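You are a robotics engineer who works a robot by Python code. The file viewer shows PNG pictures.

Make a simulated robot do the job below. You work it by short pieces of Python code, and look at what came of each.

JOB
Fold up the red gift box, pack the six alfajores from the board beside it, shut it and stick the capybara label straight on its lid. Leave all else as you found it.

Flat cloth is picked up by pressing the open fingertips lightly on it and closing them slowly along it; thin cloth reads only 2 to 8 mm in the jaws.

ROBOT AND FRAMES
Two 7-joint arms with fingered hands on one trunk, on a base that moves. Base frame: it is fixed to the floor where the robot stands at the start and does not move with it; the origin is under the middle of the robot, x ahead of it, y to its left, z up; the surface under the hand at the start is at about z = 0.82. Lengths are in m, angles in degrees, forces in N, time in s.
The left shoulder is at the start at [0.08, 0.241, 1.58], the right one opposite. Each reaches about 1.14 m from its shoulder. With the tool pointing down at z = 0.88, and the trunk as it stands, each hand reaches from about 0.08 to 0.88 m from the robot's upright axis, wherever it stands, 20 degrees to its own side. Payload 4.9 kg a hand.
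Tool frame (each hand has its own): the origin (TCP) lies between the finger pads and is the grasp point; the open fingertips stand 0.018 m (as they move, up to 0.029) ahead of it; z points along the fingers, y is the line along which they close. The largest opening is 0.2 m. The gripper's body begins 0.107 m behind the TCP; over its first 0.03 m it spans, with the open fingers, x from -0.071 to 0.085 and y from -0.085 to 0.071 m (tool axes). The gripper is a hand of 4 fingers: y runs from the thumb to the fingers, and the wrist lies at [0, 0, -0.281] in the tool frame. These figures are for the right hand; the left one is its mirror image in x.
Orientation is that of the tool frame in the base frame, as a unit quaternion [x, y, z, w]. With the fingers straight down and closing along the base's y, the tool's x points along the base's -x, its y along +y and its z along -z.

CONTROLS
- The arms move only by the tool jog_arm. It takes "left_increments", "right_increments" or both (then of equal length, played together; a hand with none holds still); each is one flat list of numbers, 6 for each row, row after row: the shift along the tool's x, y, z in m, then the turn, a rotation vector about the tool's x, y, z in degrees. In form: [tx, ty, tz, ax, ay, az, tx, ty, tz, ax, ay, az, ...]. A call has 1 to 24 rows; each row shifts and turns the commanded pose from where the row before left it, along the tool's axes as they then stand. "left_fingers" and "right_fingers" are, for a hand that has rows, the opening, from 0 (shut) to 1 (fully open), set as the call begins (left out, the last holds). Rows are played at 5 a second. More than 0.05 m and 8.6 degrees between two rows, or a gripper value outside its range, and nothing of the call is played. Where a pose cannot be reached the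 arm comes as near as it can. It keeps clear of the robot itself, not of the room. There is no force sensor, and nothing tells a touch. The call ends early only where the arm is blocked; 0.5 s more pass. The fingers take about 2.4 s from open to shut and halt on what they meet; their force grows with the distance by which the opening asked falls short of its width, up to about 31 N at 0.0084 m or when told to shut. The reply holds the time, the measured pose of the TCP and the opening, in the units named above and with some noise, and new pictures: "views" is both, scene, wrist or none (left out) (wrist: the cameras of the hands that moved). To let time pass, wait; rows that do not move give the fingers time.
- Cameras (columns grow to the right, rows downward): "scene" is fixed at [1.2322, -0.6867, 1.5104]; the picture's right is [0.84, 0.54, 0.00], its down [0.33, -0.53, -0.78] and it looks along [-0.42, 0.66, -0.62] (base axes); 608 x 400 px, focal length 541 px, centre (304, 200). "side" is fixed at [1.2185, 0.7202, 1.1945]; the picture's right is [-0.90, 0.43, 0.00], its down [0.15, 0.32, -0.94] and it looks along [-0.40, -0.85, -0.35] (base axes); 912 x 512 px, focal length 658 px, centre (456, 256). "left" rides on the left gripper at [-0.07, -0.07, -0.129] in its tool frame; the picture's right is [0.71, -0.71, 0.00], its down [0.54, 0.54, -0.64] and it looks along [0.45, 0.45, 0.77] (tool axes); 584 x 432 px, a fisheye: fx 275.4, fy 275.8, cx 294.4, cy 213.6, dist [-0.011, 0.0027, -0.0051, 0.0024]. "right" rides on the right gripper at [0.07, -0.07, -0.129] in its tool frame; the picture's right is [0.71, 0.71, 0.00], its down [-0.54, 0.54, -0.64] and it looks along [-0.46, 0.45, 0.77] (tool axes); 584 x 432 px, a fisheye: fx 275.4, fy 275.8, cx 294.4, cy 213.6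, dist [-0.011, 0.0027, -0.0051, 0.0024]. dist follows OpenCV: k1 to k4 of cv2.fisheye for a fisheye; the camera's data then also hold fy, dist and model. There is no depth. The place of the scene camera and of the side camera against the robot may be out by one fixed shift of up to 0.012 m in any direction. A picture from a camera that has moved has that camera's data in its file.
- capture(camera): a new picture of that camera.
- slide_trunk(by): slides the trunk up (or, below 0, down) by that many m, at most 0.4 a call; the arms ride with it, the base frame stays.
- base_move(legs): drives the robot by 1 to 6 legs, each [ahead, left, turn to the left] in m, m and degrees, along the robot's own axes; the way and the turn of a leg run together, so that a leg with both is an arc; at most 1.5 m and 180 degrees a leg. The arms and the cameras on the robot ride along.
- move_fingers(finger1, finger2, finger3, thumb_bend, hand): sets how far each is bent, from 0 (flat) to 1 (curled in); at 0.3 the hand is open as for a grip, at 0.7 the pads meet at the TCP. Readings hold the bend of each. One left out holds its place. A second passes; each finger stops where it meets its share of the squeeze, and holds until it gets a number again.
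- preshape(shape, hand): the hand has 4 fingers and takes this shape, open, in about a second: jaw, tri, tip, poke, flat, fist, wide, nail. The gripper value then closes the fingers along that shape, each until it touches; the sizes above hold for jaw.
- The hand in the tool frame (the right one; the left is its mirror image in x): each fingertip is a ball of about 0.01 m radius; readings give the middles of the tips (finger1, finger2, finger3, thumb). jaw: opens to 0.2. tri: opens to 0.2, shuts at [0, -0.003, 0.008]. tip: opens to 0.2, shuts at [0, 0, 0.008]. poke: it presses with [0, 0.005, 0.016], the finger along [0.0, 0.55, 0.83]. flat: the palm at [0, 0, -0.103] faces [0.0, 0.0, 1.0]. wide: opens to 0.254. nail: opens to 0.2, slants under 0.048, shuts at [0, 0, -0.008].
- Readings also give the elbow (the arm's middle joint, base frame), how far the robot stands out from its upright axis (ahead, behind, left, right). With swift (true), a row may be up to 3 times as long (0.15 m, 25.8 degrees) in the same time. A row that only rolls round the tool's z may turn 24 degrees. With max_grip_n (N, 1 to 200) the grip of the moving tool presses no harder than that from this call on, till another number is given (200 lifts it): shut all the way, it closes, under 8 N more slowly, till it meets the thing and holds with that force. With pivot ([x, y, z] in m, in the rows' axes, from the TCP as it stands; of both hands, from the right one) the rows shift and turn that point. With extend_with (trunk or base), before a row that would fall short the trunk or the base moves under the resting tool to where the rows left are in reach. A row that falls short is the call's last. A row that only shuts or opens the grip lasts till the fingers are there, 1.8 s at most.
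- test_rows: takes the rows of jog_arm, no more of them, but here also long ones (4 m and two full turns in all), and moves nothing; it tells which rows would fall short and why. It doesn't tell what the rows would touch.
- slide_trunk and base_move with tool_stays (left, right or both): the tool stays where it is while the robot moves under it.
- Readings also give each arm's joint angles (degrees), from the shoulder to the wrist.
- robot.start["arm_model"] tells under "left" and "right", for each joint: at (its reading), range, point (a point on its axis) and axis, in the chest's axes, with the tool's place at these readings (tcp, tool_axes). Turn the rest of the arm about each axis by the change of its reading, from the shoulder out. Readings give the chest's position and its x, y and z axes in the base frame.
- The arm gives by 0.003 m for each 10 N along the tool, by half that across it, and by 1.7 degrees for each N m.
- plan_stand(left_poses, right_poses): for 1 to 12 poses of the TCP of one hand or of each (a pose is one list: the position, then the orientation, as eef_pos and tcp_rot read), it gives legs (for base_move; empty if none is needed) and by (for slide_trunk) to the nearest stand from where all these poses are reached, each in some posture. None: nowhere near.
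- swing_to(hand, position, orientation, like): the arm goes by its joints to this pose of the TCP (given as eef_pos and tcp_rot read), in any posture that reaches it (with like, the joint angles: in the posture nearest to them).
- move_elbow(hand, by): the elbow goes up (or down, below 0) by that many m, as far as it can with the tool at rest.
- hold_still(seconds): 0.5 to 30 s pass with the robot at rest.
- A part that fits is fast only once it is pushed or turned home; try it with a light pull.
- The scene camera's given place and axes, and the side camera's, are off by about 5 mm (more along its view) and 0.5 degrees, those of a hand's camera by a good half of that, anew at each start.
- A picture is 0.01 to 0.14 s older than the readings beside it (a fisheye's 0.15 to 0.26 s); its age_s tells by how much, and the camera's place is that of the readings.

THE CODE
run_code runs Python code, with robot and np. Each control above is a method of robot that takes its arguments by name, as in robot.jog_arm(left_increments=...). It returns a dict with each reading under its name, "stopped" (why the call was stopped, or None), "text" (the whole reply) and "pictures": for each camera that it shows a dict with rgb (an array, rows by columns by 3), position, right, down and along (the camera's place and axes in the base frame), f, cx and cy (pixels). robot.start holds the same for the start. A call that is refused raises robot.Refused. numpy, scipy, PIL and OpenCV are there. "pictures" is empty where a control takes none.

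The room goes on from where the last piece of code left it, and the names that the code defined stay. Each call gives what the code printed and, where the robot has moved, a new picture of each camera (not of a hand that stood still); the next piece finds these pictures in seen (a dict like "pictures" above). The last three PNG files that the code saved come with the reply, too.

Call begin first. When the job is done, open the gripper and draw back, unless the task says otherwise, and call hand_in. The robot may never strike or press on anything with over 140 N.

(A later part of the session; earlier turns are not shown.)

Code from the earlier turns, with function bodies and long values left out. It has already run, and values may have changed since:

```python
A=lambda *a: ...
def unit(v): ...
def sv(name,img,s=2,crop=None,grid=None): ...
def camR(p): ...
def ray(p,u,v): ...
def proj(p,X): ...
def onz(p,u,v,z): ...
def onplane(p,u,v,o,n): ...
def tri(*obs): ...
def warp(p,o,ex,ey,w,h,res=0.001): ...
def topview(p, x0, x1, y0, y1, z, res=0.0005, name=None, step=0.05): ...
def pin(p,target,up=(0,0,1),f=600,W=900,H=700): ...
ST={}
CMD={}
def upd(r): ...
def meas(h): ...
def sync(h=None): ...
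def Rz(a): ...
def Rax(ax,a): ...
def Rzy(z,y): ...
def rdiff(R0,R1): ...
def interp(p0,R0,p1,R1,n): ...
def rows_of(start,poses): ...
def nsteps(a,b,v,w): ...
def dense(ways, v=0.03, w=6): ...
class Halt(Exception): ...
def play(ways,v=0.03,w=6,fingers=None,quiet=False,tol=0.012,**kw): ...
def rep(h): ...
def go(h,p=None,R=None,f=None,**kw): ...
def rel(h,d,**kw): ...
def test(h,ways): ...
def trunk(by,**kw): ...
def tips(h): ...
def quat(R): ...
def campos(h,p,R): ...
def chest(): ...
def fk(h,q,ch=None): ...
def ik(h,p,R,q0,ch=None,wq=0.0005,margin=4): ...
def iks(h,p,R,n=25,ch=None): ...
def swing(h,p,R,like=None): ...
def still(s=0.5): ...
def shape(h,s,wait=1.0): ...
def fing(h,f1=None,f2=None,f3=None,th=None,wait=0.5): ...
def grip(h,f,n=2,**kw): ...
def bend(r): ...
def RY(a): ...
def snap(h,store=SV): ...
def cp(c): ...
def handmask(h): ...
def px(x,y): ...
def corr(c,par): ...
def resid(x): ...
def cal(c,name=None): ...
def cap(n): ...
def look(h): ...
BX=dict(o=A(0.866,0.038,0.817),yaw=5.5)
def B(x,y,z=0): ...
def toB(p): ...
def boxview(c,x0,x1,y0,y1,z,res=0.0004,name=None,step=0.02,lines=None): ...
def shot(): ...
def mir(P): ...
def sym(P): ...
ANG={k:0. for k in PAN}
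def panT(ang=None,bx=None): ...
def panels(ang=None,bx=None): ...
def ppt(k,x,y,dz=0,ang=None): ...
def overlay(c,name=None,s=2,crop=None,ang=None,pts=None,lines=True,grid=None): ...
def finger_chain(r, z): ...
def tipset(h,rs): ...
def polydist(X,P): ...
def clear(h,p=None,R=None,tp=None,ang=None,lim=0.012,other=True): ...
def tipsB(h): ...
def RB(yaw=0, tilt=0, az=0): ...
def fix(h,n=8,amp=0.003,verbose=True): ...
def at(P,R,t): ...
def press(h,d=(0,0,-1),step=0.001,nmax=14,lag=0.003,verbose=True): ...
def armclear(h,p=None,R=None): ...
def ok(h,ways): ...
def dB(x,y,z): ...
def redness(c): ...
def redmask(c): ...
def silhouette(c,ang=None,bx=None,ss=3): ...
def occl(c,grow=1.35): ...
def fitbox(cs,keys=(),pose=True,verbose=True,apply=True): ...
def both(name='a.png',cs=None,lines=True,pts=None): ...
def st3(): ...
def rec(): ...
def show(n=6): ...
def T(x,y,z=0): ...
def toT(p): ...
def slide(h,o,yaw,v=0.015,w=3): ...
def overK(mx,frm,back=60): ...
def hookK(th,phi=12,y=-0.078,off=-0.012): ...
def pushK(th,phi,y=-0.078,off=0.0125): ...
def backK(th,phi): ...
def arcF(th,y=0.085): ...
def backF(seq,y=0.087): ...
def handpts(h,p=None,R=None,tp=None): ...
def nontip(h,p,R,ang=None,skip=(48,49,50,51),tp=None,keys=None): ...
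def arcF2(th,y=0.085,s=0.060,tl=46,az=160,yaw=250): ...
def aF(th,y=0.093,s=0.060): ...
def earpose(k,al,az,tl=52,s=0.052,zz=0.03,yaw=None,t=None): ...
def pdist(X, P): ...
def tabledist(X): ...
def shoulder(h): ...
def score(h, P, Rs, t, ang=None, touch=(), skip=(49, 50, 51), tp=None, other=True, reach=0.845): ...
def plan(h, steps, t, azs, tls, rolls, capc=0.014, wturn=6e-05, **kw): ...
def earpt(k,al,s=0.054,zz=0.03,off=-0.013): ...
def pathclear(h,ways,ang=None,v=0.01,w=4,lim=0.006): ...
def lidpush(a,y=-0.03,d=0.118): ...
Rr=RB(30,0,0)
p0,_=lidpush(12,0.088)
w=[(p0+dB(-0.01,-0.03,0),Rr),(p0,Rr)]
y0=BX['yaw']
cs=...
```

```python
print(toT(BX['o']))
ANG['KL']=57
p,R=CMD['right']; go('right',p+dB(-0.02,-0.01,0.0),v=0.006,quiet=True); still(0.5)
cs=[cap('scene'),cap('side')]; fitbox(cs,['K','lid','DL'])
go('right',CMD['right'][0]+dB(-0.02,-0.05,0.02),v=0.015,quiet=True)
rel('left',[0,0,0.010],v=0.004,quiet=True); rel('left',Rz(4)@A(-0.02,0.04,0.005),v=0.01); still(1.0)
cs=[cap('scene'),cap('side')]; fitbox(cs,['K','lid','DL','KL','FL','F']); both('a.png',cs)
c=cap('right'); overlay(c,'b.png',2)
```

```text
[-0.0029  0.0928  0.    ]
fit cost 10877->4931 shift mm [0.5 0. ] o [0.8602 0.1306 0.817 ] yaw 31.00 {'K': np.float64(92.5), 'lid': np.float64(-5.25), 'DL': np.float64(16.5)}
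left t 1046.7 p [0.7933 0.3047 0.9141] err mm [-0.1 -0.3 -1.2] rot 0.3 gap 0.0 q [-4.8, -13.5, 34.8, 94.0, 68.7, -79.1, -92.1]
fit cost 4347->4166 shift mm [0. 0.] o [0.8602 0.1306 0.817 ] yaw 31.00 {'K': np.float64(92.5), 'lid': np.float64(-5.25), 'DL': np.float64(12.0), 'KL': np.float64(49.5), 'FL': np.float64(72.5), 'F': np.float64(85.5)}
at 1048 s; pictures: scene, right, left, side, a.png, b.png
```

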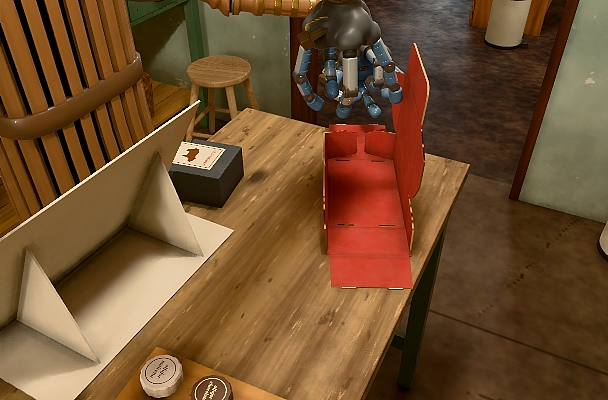

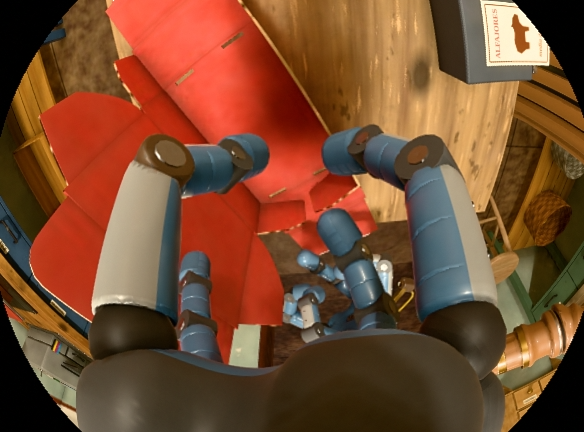

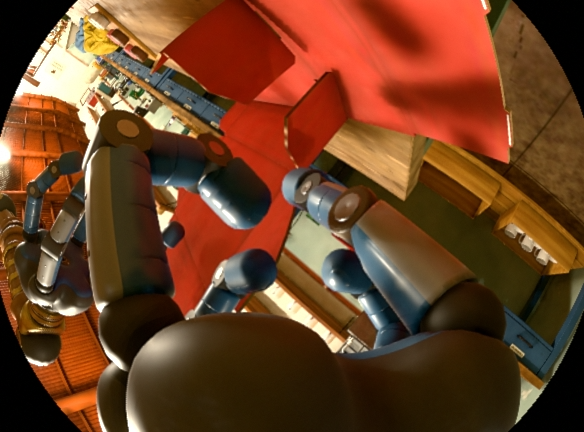

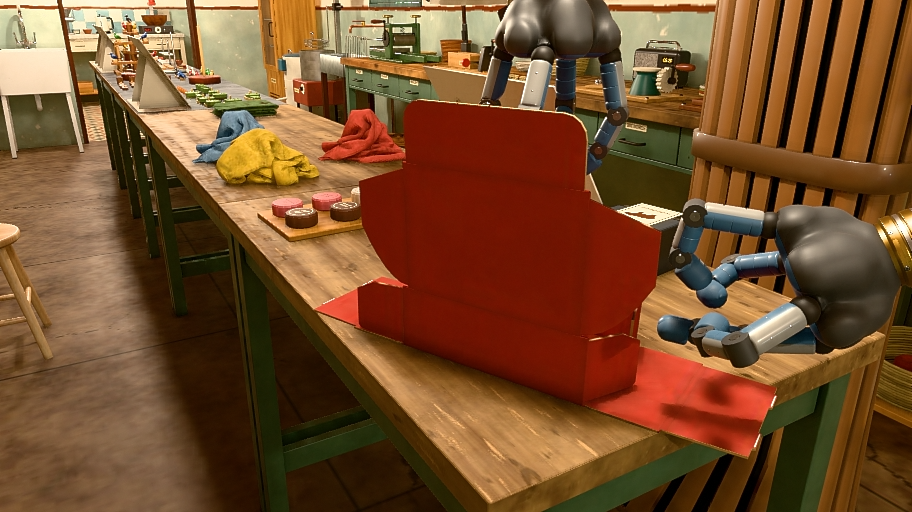

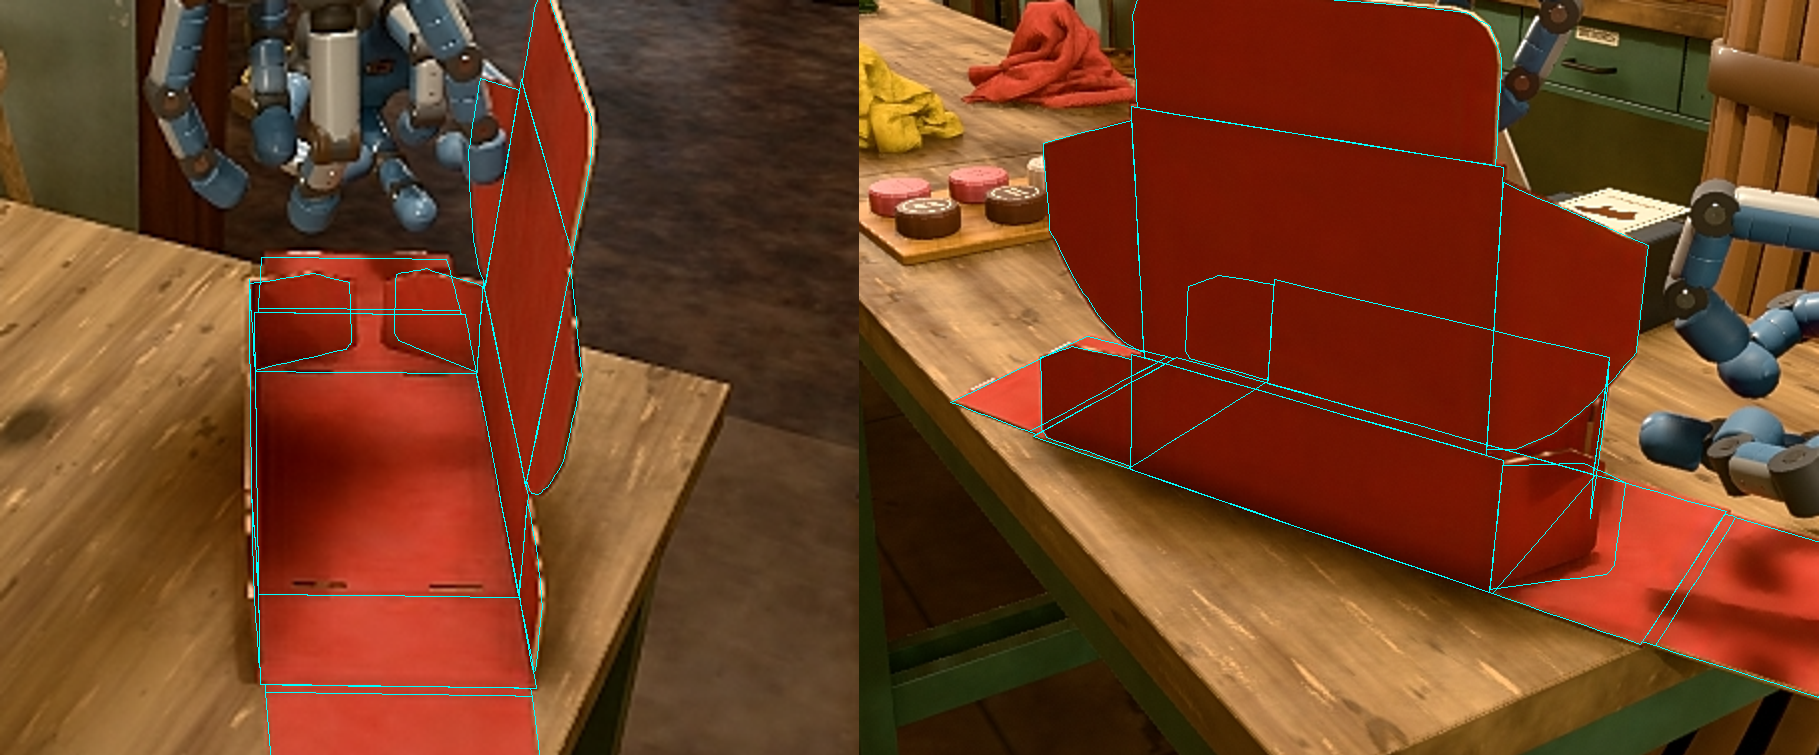

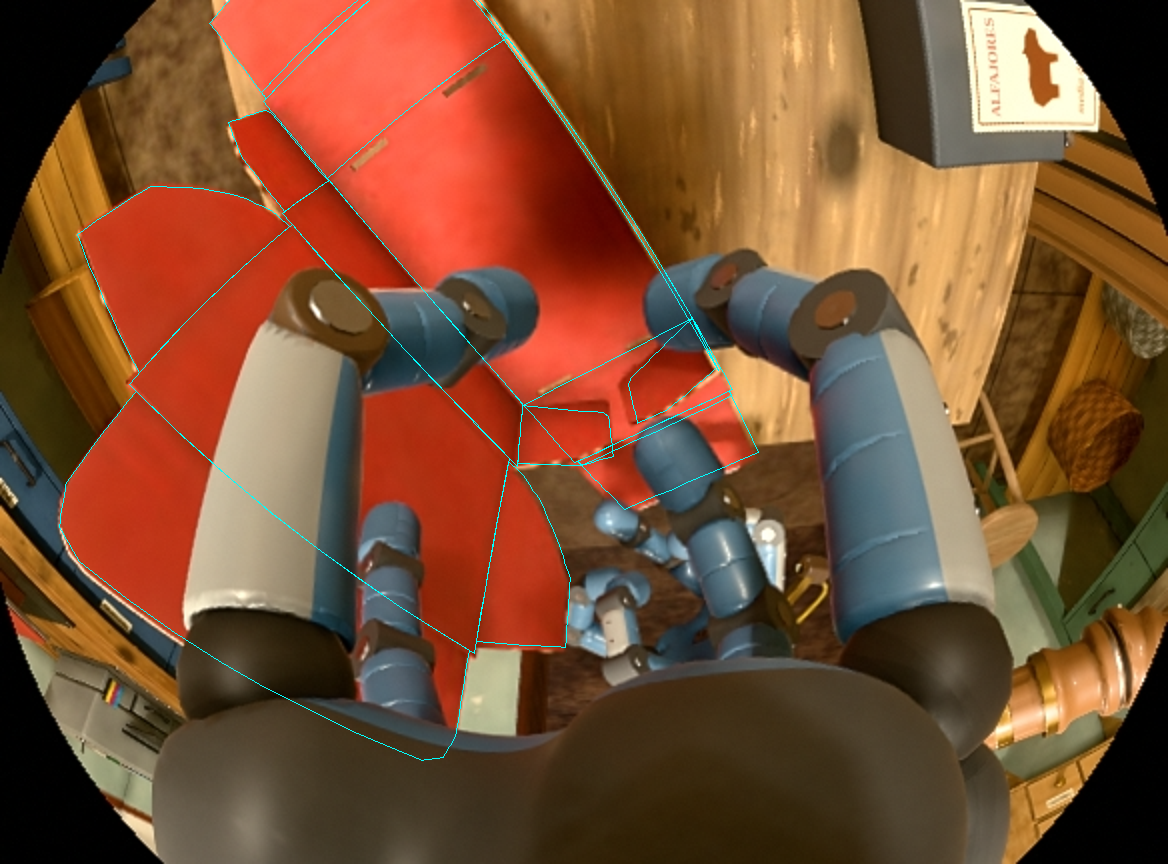

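```python
ANG.update(KL=60,FL=75,DL=12)
go('left',CMD['left'][0]+A(-0.08,0.07,0.0),v=0.025,quiet=True)
Rr=RB(0,2.75,0); tc=A(0,0,0.008)
Pc=ppt('lid',0.147+0.112,0.104,0.021); print(toB(Pc))
up=Rr@A(0,0,-1)
tp3=tipset('right',[0.05,0.045,0.075,0.045])
w=[(CMD['right'][0]+dB(-0.01,0,0.115),CMD['right'][1]),(at(Pc+up*0.135,Rr,tc),Rr)]
print(pathclear('right',w)); ok('right',w+[(at(Pc,Rr,tc),Rr)])
play({'right':w},v=0.025,w=5)
fing('right',f1=bend(0.05),f2=bend(0.045),f3=bend(0.075),th=bend(0.045),wait=1.0)
for d in [0.1,0.05,0.02,0]: print(d,clear('right',at(Pc+up*d,Rr,tc),Rr,lim=0.015))
cs=[cap('scene'),cap('side')]; both('a.png',cs)
```

```text
[0.0557 0.104  0.1868]
{}
right t 1052.1 p [0.8608 0.2553 1.1459] err mm [ 0.5  3.3 -0.7] rot 0.2 gap 0.0345 q [-4.0, 70.6, -86.5, 80.0, 72.5, -91.3, -31.8]
0.1 {'T': (9.5, 51)}
0.05 {'T': (6.5, 48)}
0.02 {'lid': (7.4, 48), 'DL': (3.7, 25), 'T': (6.0, 44)}
0 {'lid': (6.5, 48), 'DL': (-0.9, 24), 'T': (6.0, 44)}
at 1054 s; pictures: scene, right, left, side, a.png
```

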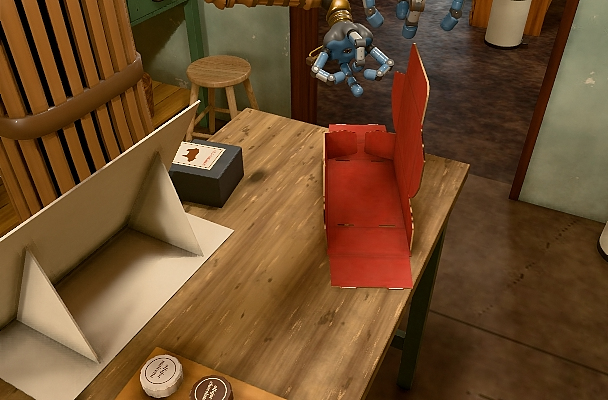

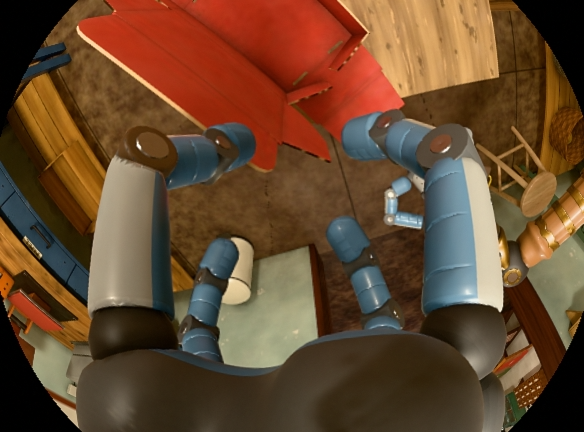

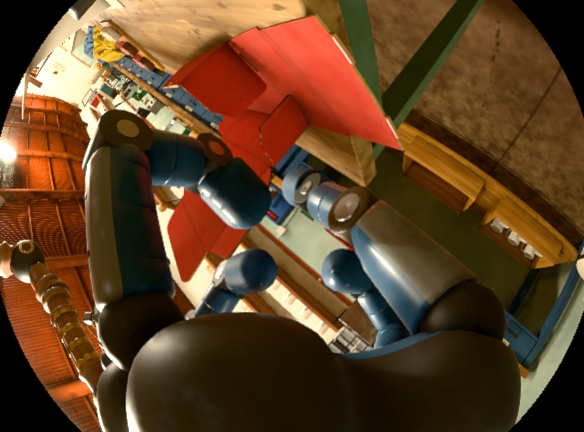

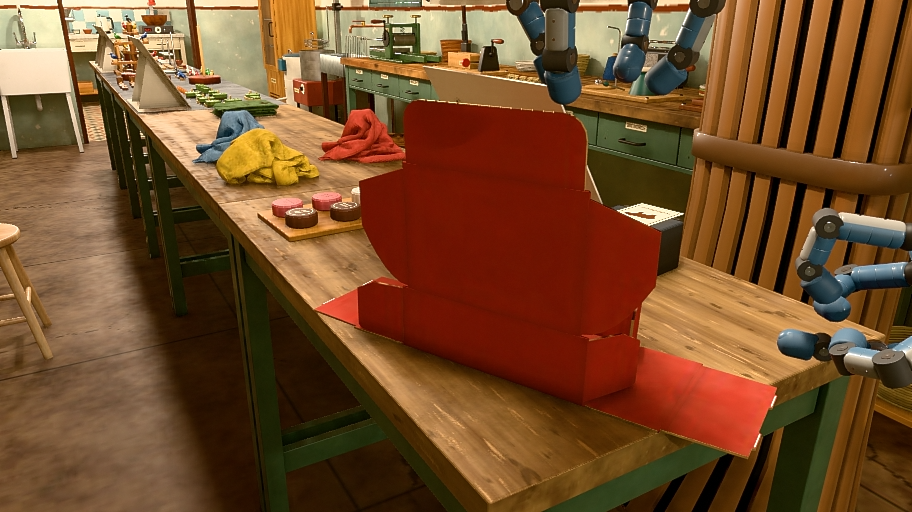

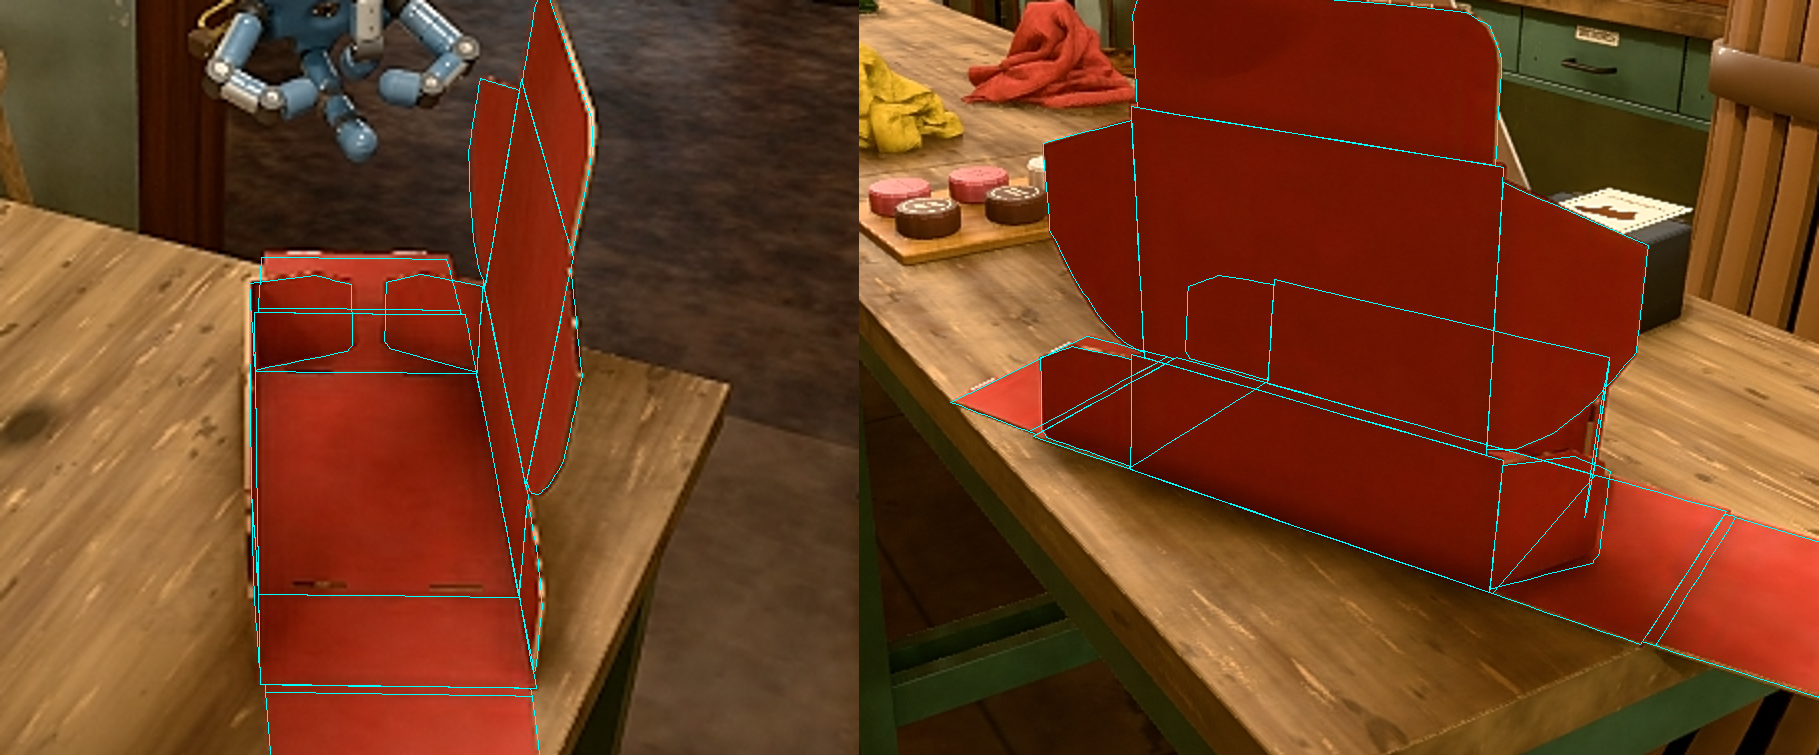

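```python
Pa=ppt('lid',0.147+0.112,0.104,0.027); Pb=ppt('lid',0.147+0.112,0.104,0.018)
play({'right':[(at(Pa+up*0.13,Rr,tc),Rr),(at(Pa,Rr,tc),Rr)]},v=0.012)
fing('right',f3=bend(0.042),wait=0.5)
go('right',at(Pb,Rr,tc),Rr,v=0.003,quiet=True)
fing('right',f3=bend(0.028),wait=0.5); c0=cap('right')
fing('right',f3=bend(0.017),wait=1.5); print(ST['right_fingertips'],ST['right_bend'])
ANG['DL']=-8; cs=[cap('scene'),cap('side')]; fitbox(cs,['K','lid','DL']); both('a.png',cs); c=cap('right'); overlay(c,'b.png',2)
```

```text
right t 1057.2 p [0.8501 0.247  1.0132] err mm [0.5 1.4 1.1] rot 0.1 gap 0.0518 q [-5.4, 62.4, -91.9, 72.6, 66.1, -81.7, -35.0]
[[0.05, 0.0002, 0.0078], [0.0005, 0.0456, 0.0091], [-0.0165, 0.0006, 0.0086], [-0.0001, -0.0452, 0.0077]] [0.54, 0.56, 0.67, 0.56]
fit cost 12725->4227 shift mm [ -7.5 -12.5] o [0.8527 0.1181 0.817 ] yaw 36.40 {'K': np.float64(87.5), 'lid': np.float64(-2.75), 'DL': np.float64(-14.0)}
at 1064 s; pictures: scene, right, side, a.png, b.png
```

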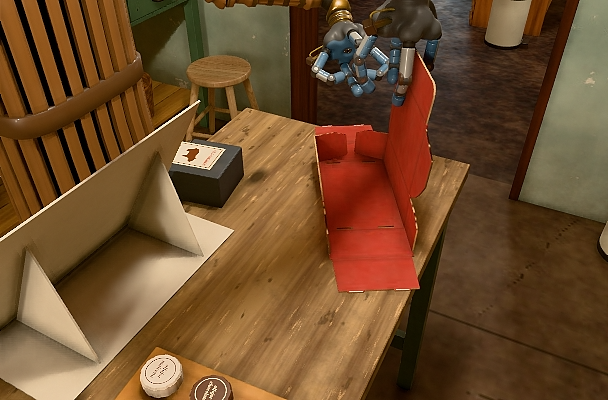

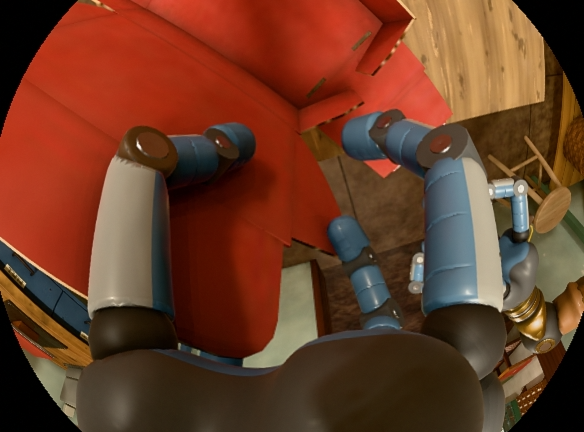

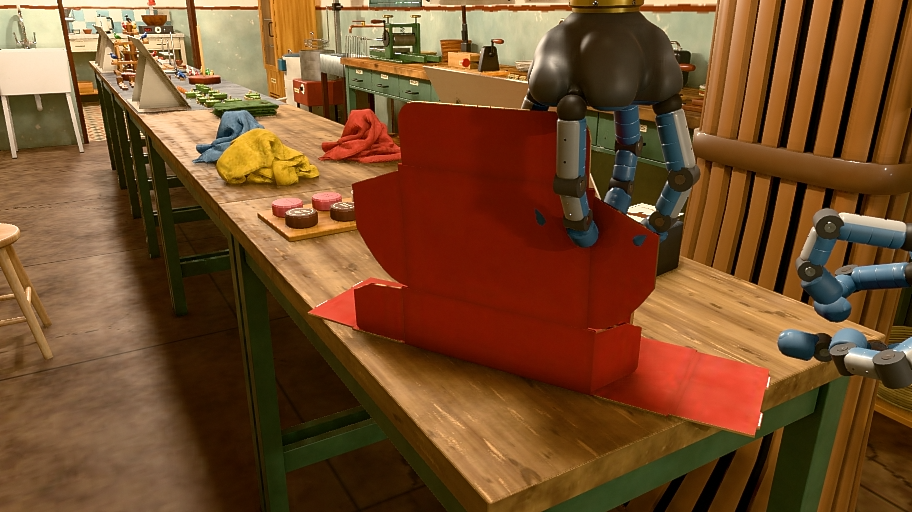

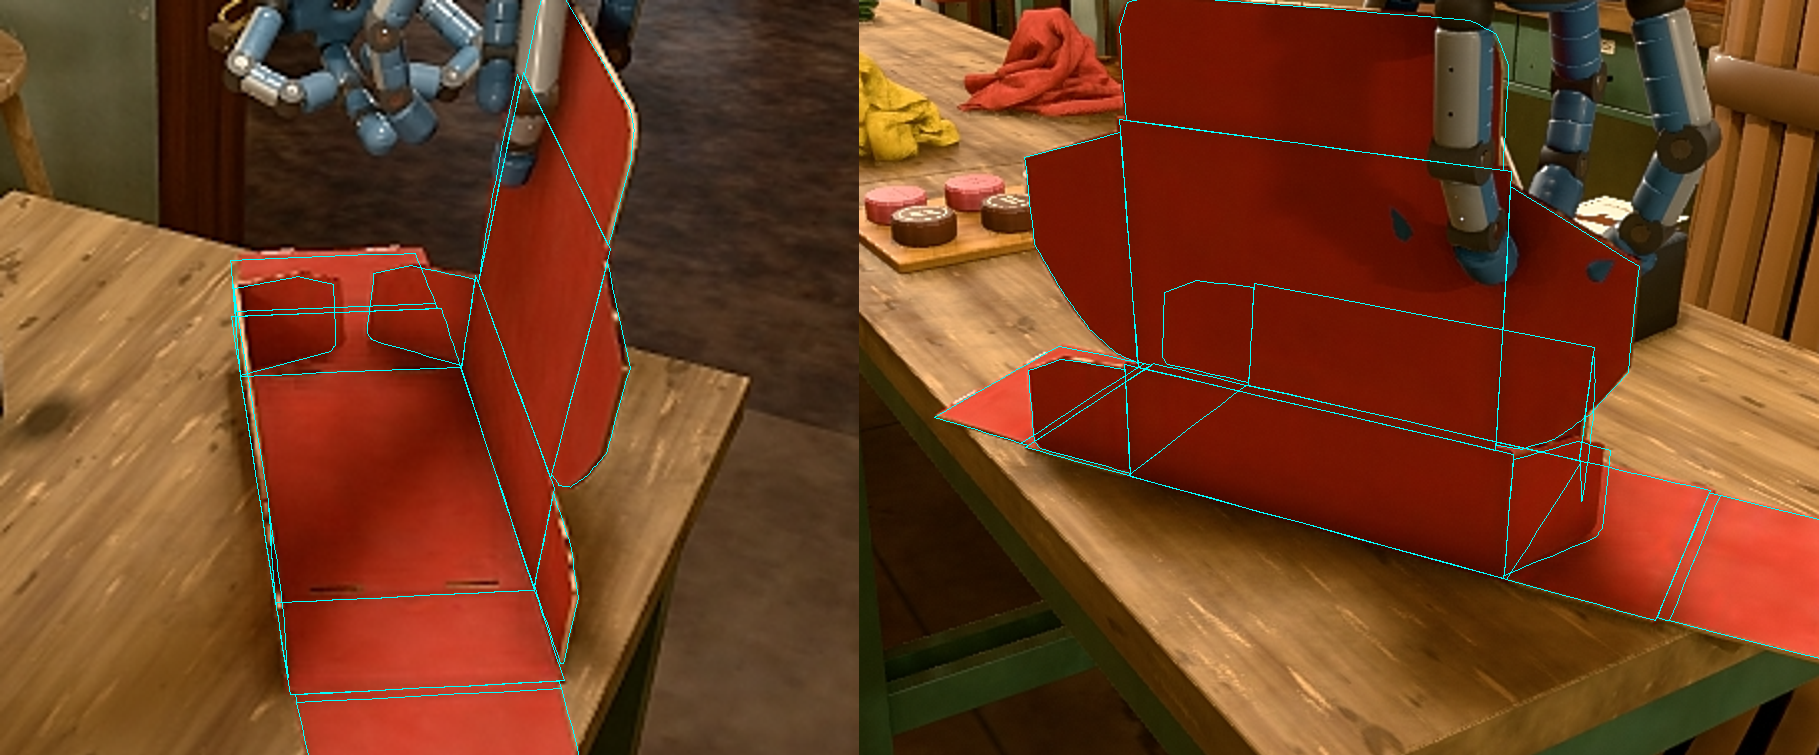

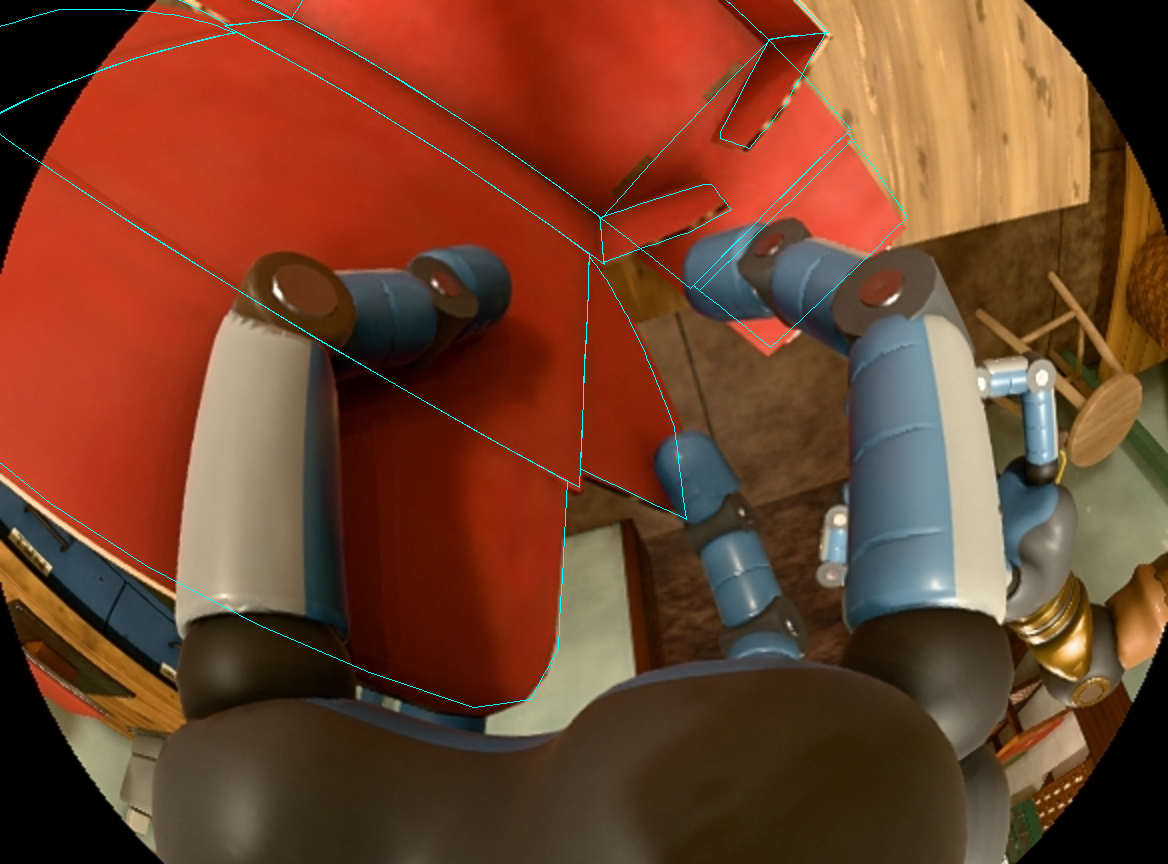

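```python
fing('right',f3=bend(0.07),wait=1.0)
rel('right',dB(-0.012,0,0),v=0.004,quiet=True); still(0.5)
ANG['DL']=-3; cs=[cap('scene'),cap('side')]; fitbox(cs,['K','lid','DL']); print(clear('right'))
c=cap('right'); overlay(c,'b.png',2)
go('right',CMD['right'][0]+up*0.125+dB(-0.004,0,0),v=0.015); still(0.5)
cs=[cap('scene'),cap('side')]; fitbox(cs,['K','lid','DL','F']); both('a.png',cs)
```

```text
fit cost 6065->4227 shift mm [1.5 1.5] o [0.8542 0.1196 0.817 ] yaw 35.35 {'K': np.float64(87.0), 'lid': np.float64(-3.5), 'DL': np.float64(-2.5)}
{'DL': (11.0, 25), 'T': (9.6, 57)}
right t 1070.0 p [0.8499 0.2453 1.1367] err mm [0.4 1.4 0.2] rot 0.2 gap 0.0519 q [-2.5, 70.0, -88.0, 83.0, 72.1, -90.6, -30.0]
fit cost 4762->4674 shift mm [0. 0.] o [0.8542 0.1196 0.817 ] yaw 35.35 {'K': np.float64(86.5), 'lid': np.float64(-2.75), 'DL': np.float64(-1.5), 'F': np.float64(109.5)}
at 1071 s; pictures: scene, right, side, b.png, a.png
```

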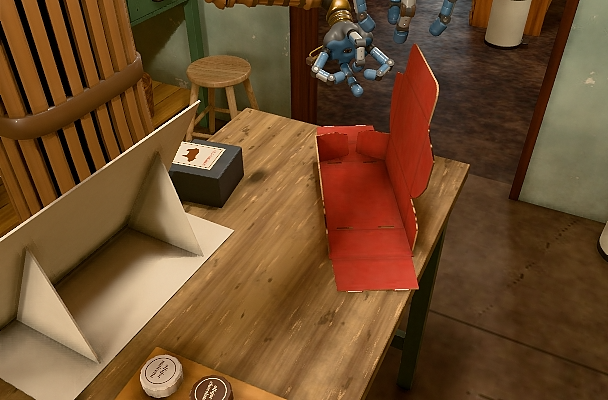

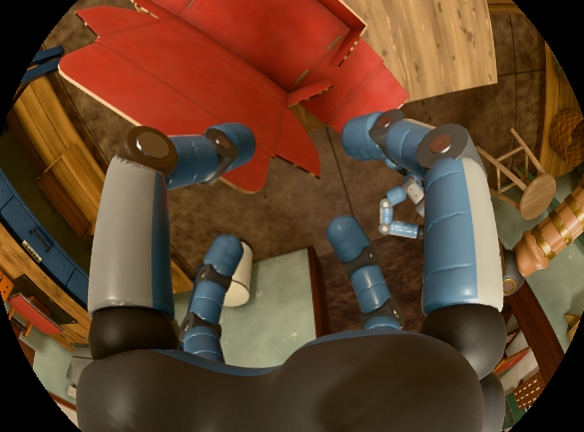

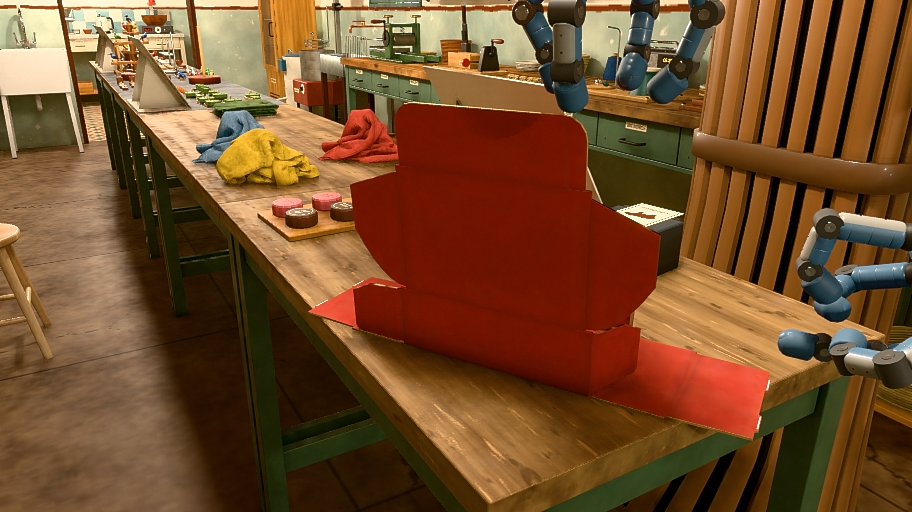

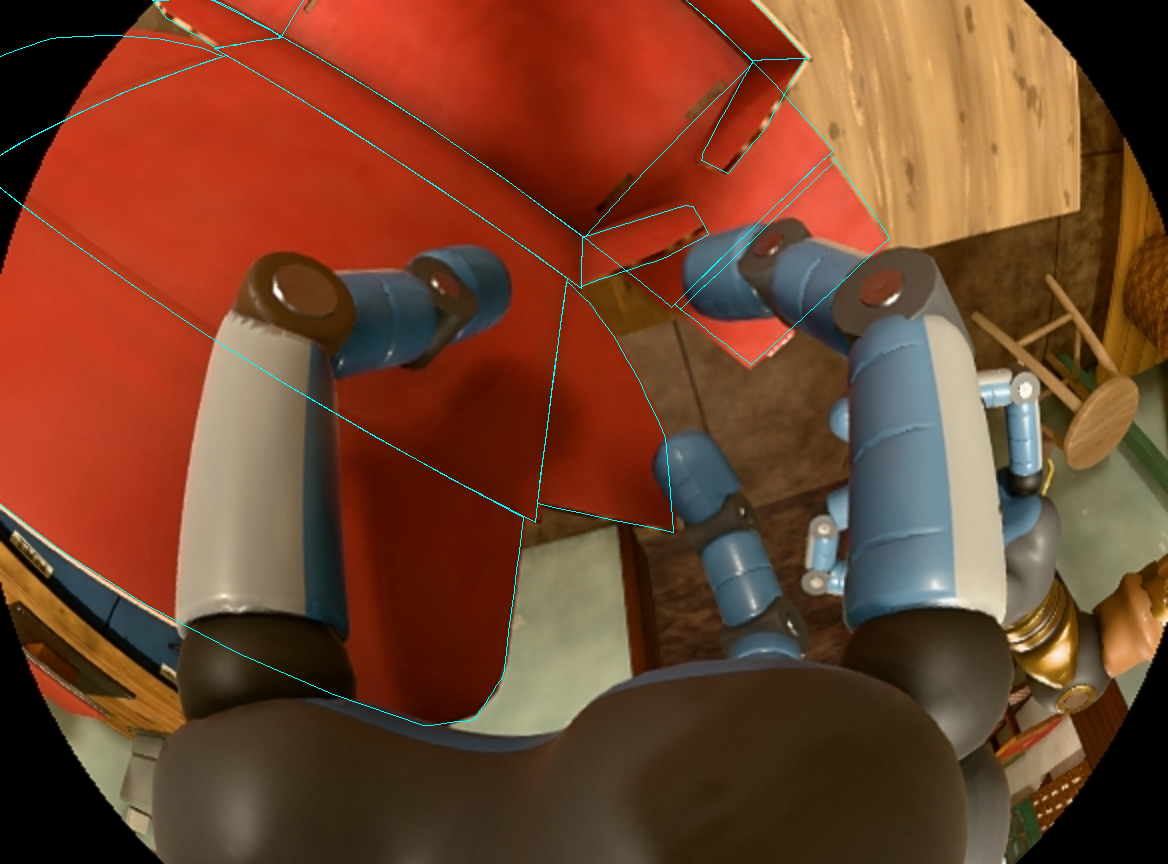

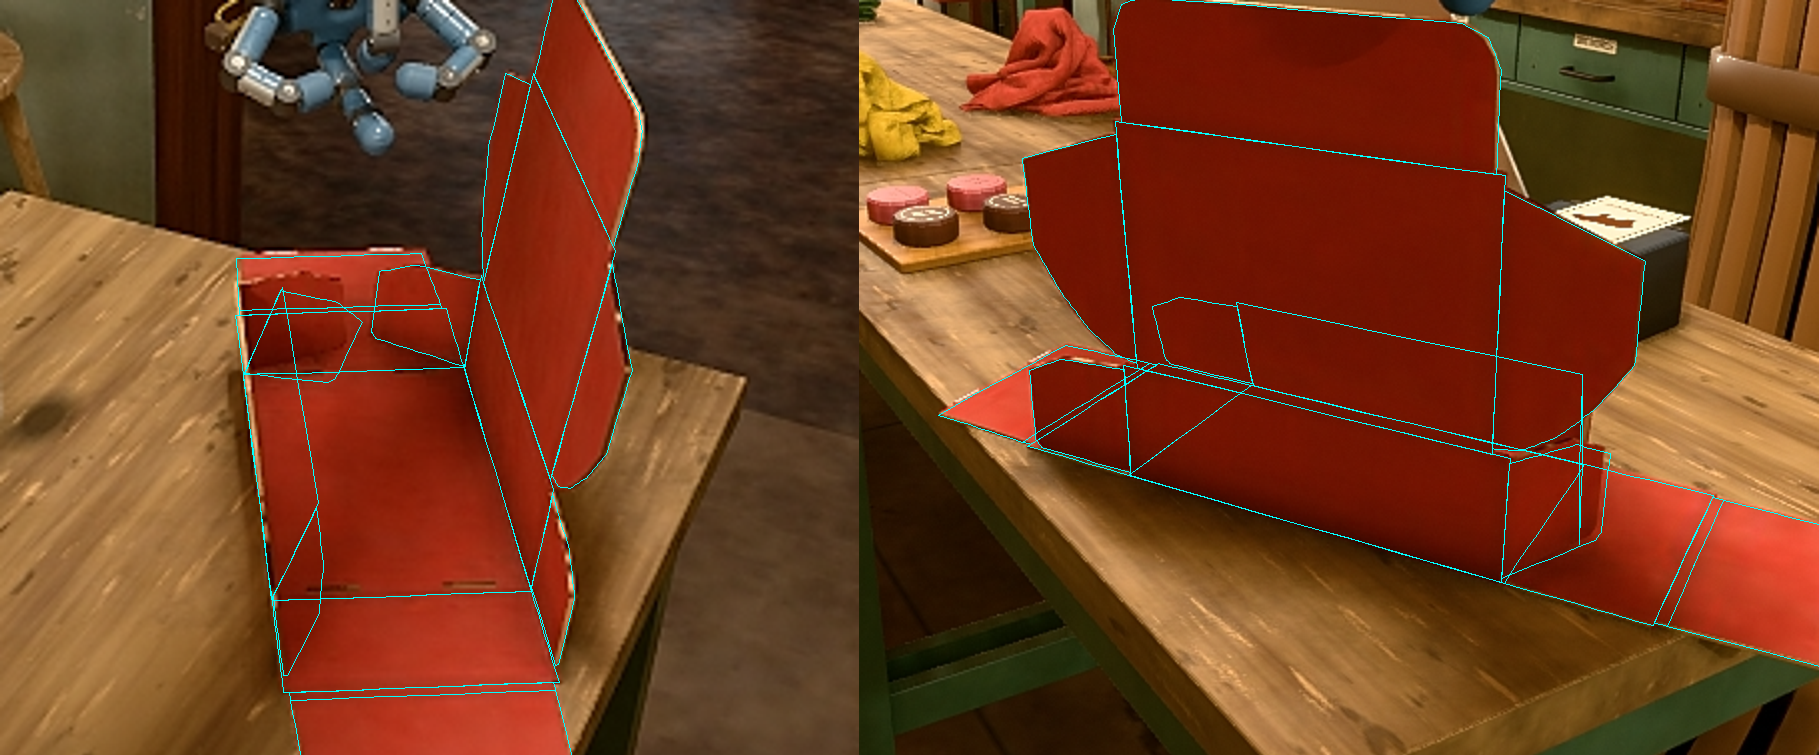

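```python
ANG['F']=85.5
def pinchF(h='right',y=0.0,s=0.04,yaw=-45):
    R=RB(yaw,90-ANG['F'],180); return at(ppt('F',-0.0745-s,y,0),R,A(0,0,0.008)),R
pP,RP=pinchF(); upP=RP@A(0,0,-1)
tpj=tipset('right',[0.038]*4)
w=[(CMD['right'][0]+dB(-0.12,-0.05,0.0),CMD['right'][1]),(pP+upP*0.09,RP)]
print(pathclear('right',w),armclear('right',pP,RP),clear('right',pP,RP,tp=tpj,lim=0.02)); ok('right',w+[(pP,RP)])
play({'right':w[:1]},v=0.025,w=5,quiet=True); shape('right','jaw',wait=0); play({'right':w[1:]},v=0.025,w=5,fingers={'right':0.28}); still(1.0)
print(ST['right_fingertips']); c=cap('right'); overlay(c,'b.png',2,pts=[pP])
```

```text
{} {'q': [25.0, 46.0, -110.0, 92.0, 40.0, -74.0, 7.0], 'e': np.float64(0.0), 'card': 0.071, 'elbow': [0.72, -0.33, 1.27]} {'F': (15.4, 25)}
right t 1075.7 p [0.7854 0.072  0.9586] err mm [0.8 1.8 2.5] rot 0.3 gap 0.0619 q [27.2, 50.4, -107.9, 104.7, 43.3, -83.5, 11.4]
[[0.0381, -0.0005, 0.0086], [-0.0001, 0.0383, 0.0085], [-0.0384, 0.0006, 0.0079], [0.0003, -0.0376, 0.008]]
at 1077 s; pictures: scene, right, side, b.png
```

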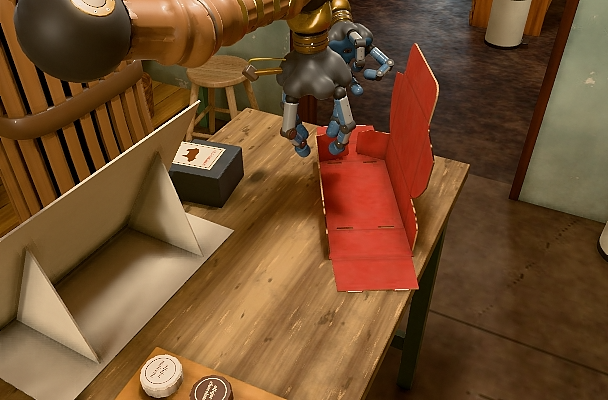

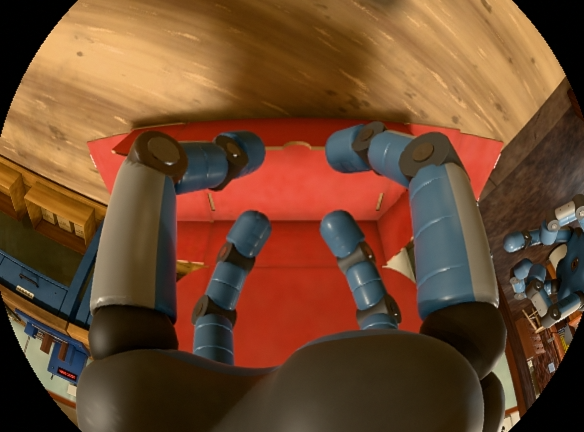

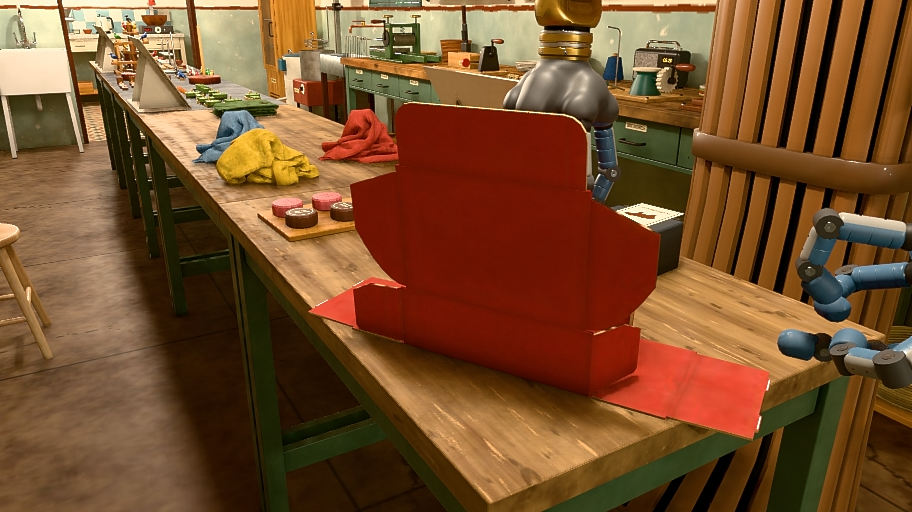

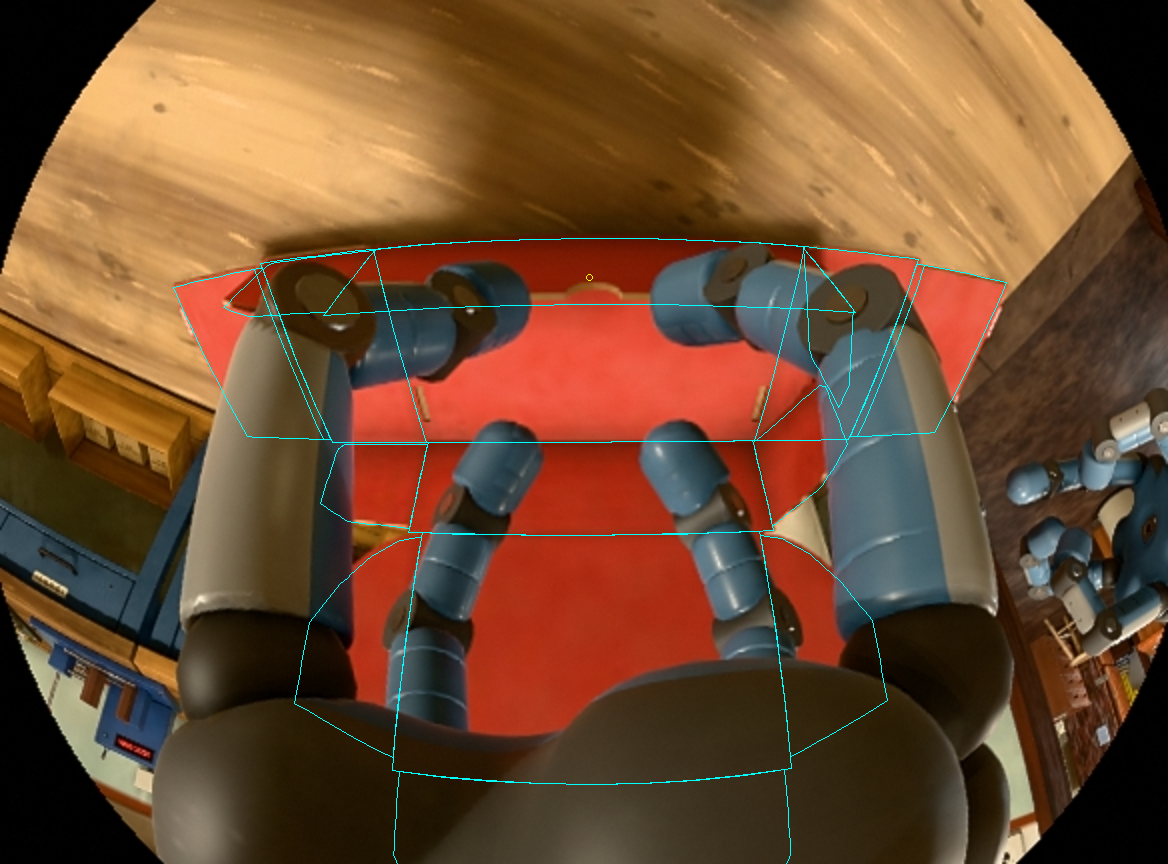

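```python
ANG['F']=84.5; pP,RP=pinchF()
go('right',pP,RP,v=0.015,quiet=True); grip('right',0,n=3,max_grip_n=15); still(1.0); print(ST['right_finger_gap'],ST['right_fingertips'])
slide('right',(0.80,0.135),20,v=0.01,w=2); slide('right',(0.785,0.15),12,v=0.008,w=2); still(0.5)
cs=[cap('scene'),cap('side')]; fitbox(cs,['K','lid']); both('a.png',cs); print(toT(BX['o']))
```

```text
0.0077 [[0.0109, -0.0008, 0.0068], [-0.0007, 0.0116, 0.0073], [-0.0109, 0.0016, 0.0083], [-0.0002, -0.0116, 0.0066]]
right t 1084.3 p [0.7268 0.1076 0.8684] err mm [ 1.1 -0.3  2.1] rot 0.2 gap 0.0078 q [22.9, 38.8, -109.1, 95.7, 31.3, -81.0, 27.2]
right t 1085.5 p [0.7085 0.134  0.8655] err mm [ 0.9  0.4 -0.8] rot 0.4 gap 0.0078 q [17.9, 35.0, -104.1, 93.5, 28.5, -84.1, 35.0]
fit cost 2879->1942 shift mm [-1.5  3. ] o [0.7835 0.153  0.817 ] yaw 12.15 {'K': np.float64(86.5), 'lid': np.float64(-3.25)}
[-0.0766  0.1224  0.    ]
at 1086 s; pictures: scene, right, side, a.png
```

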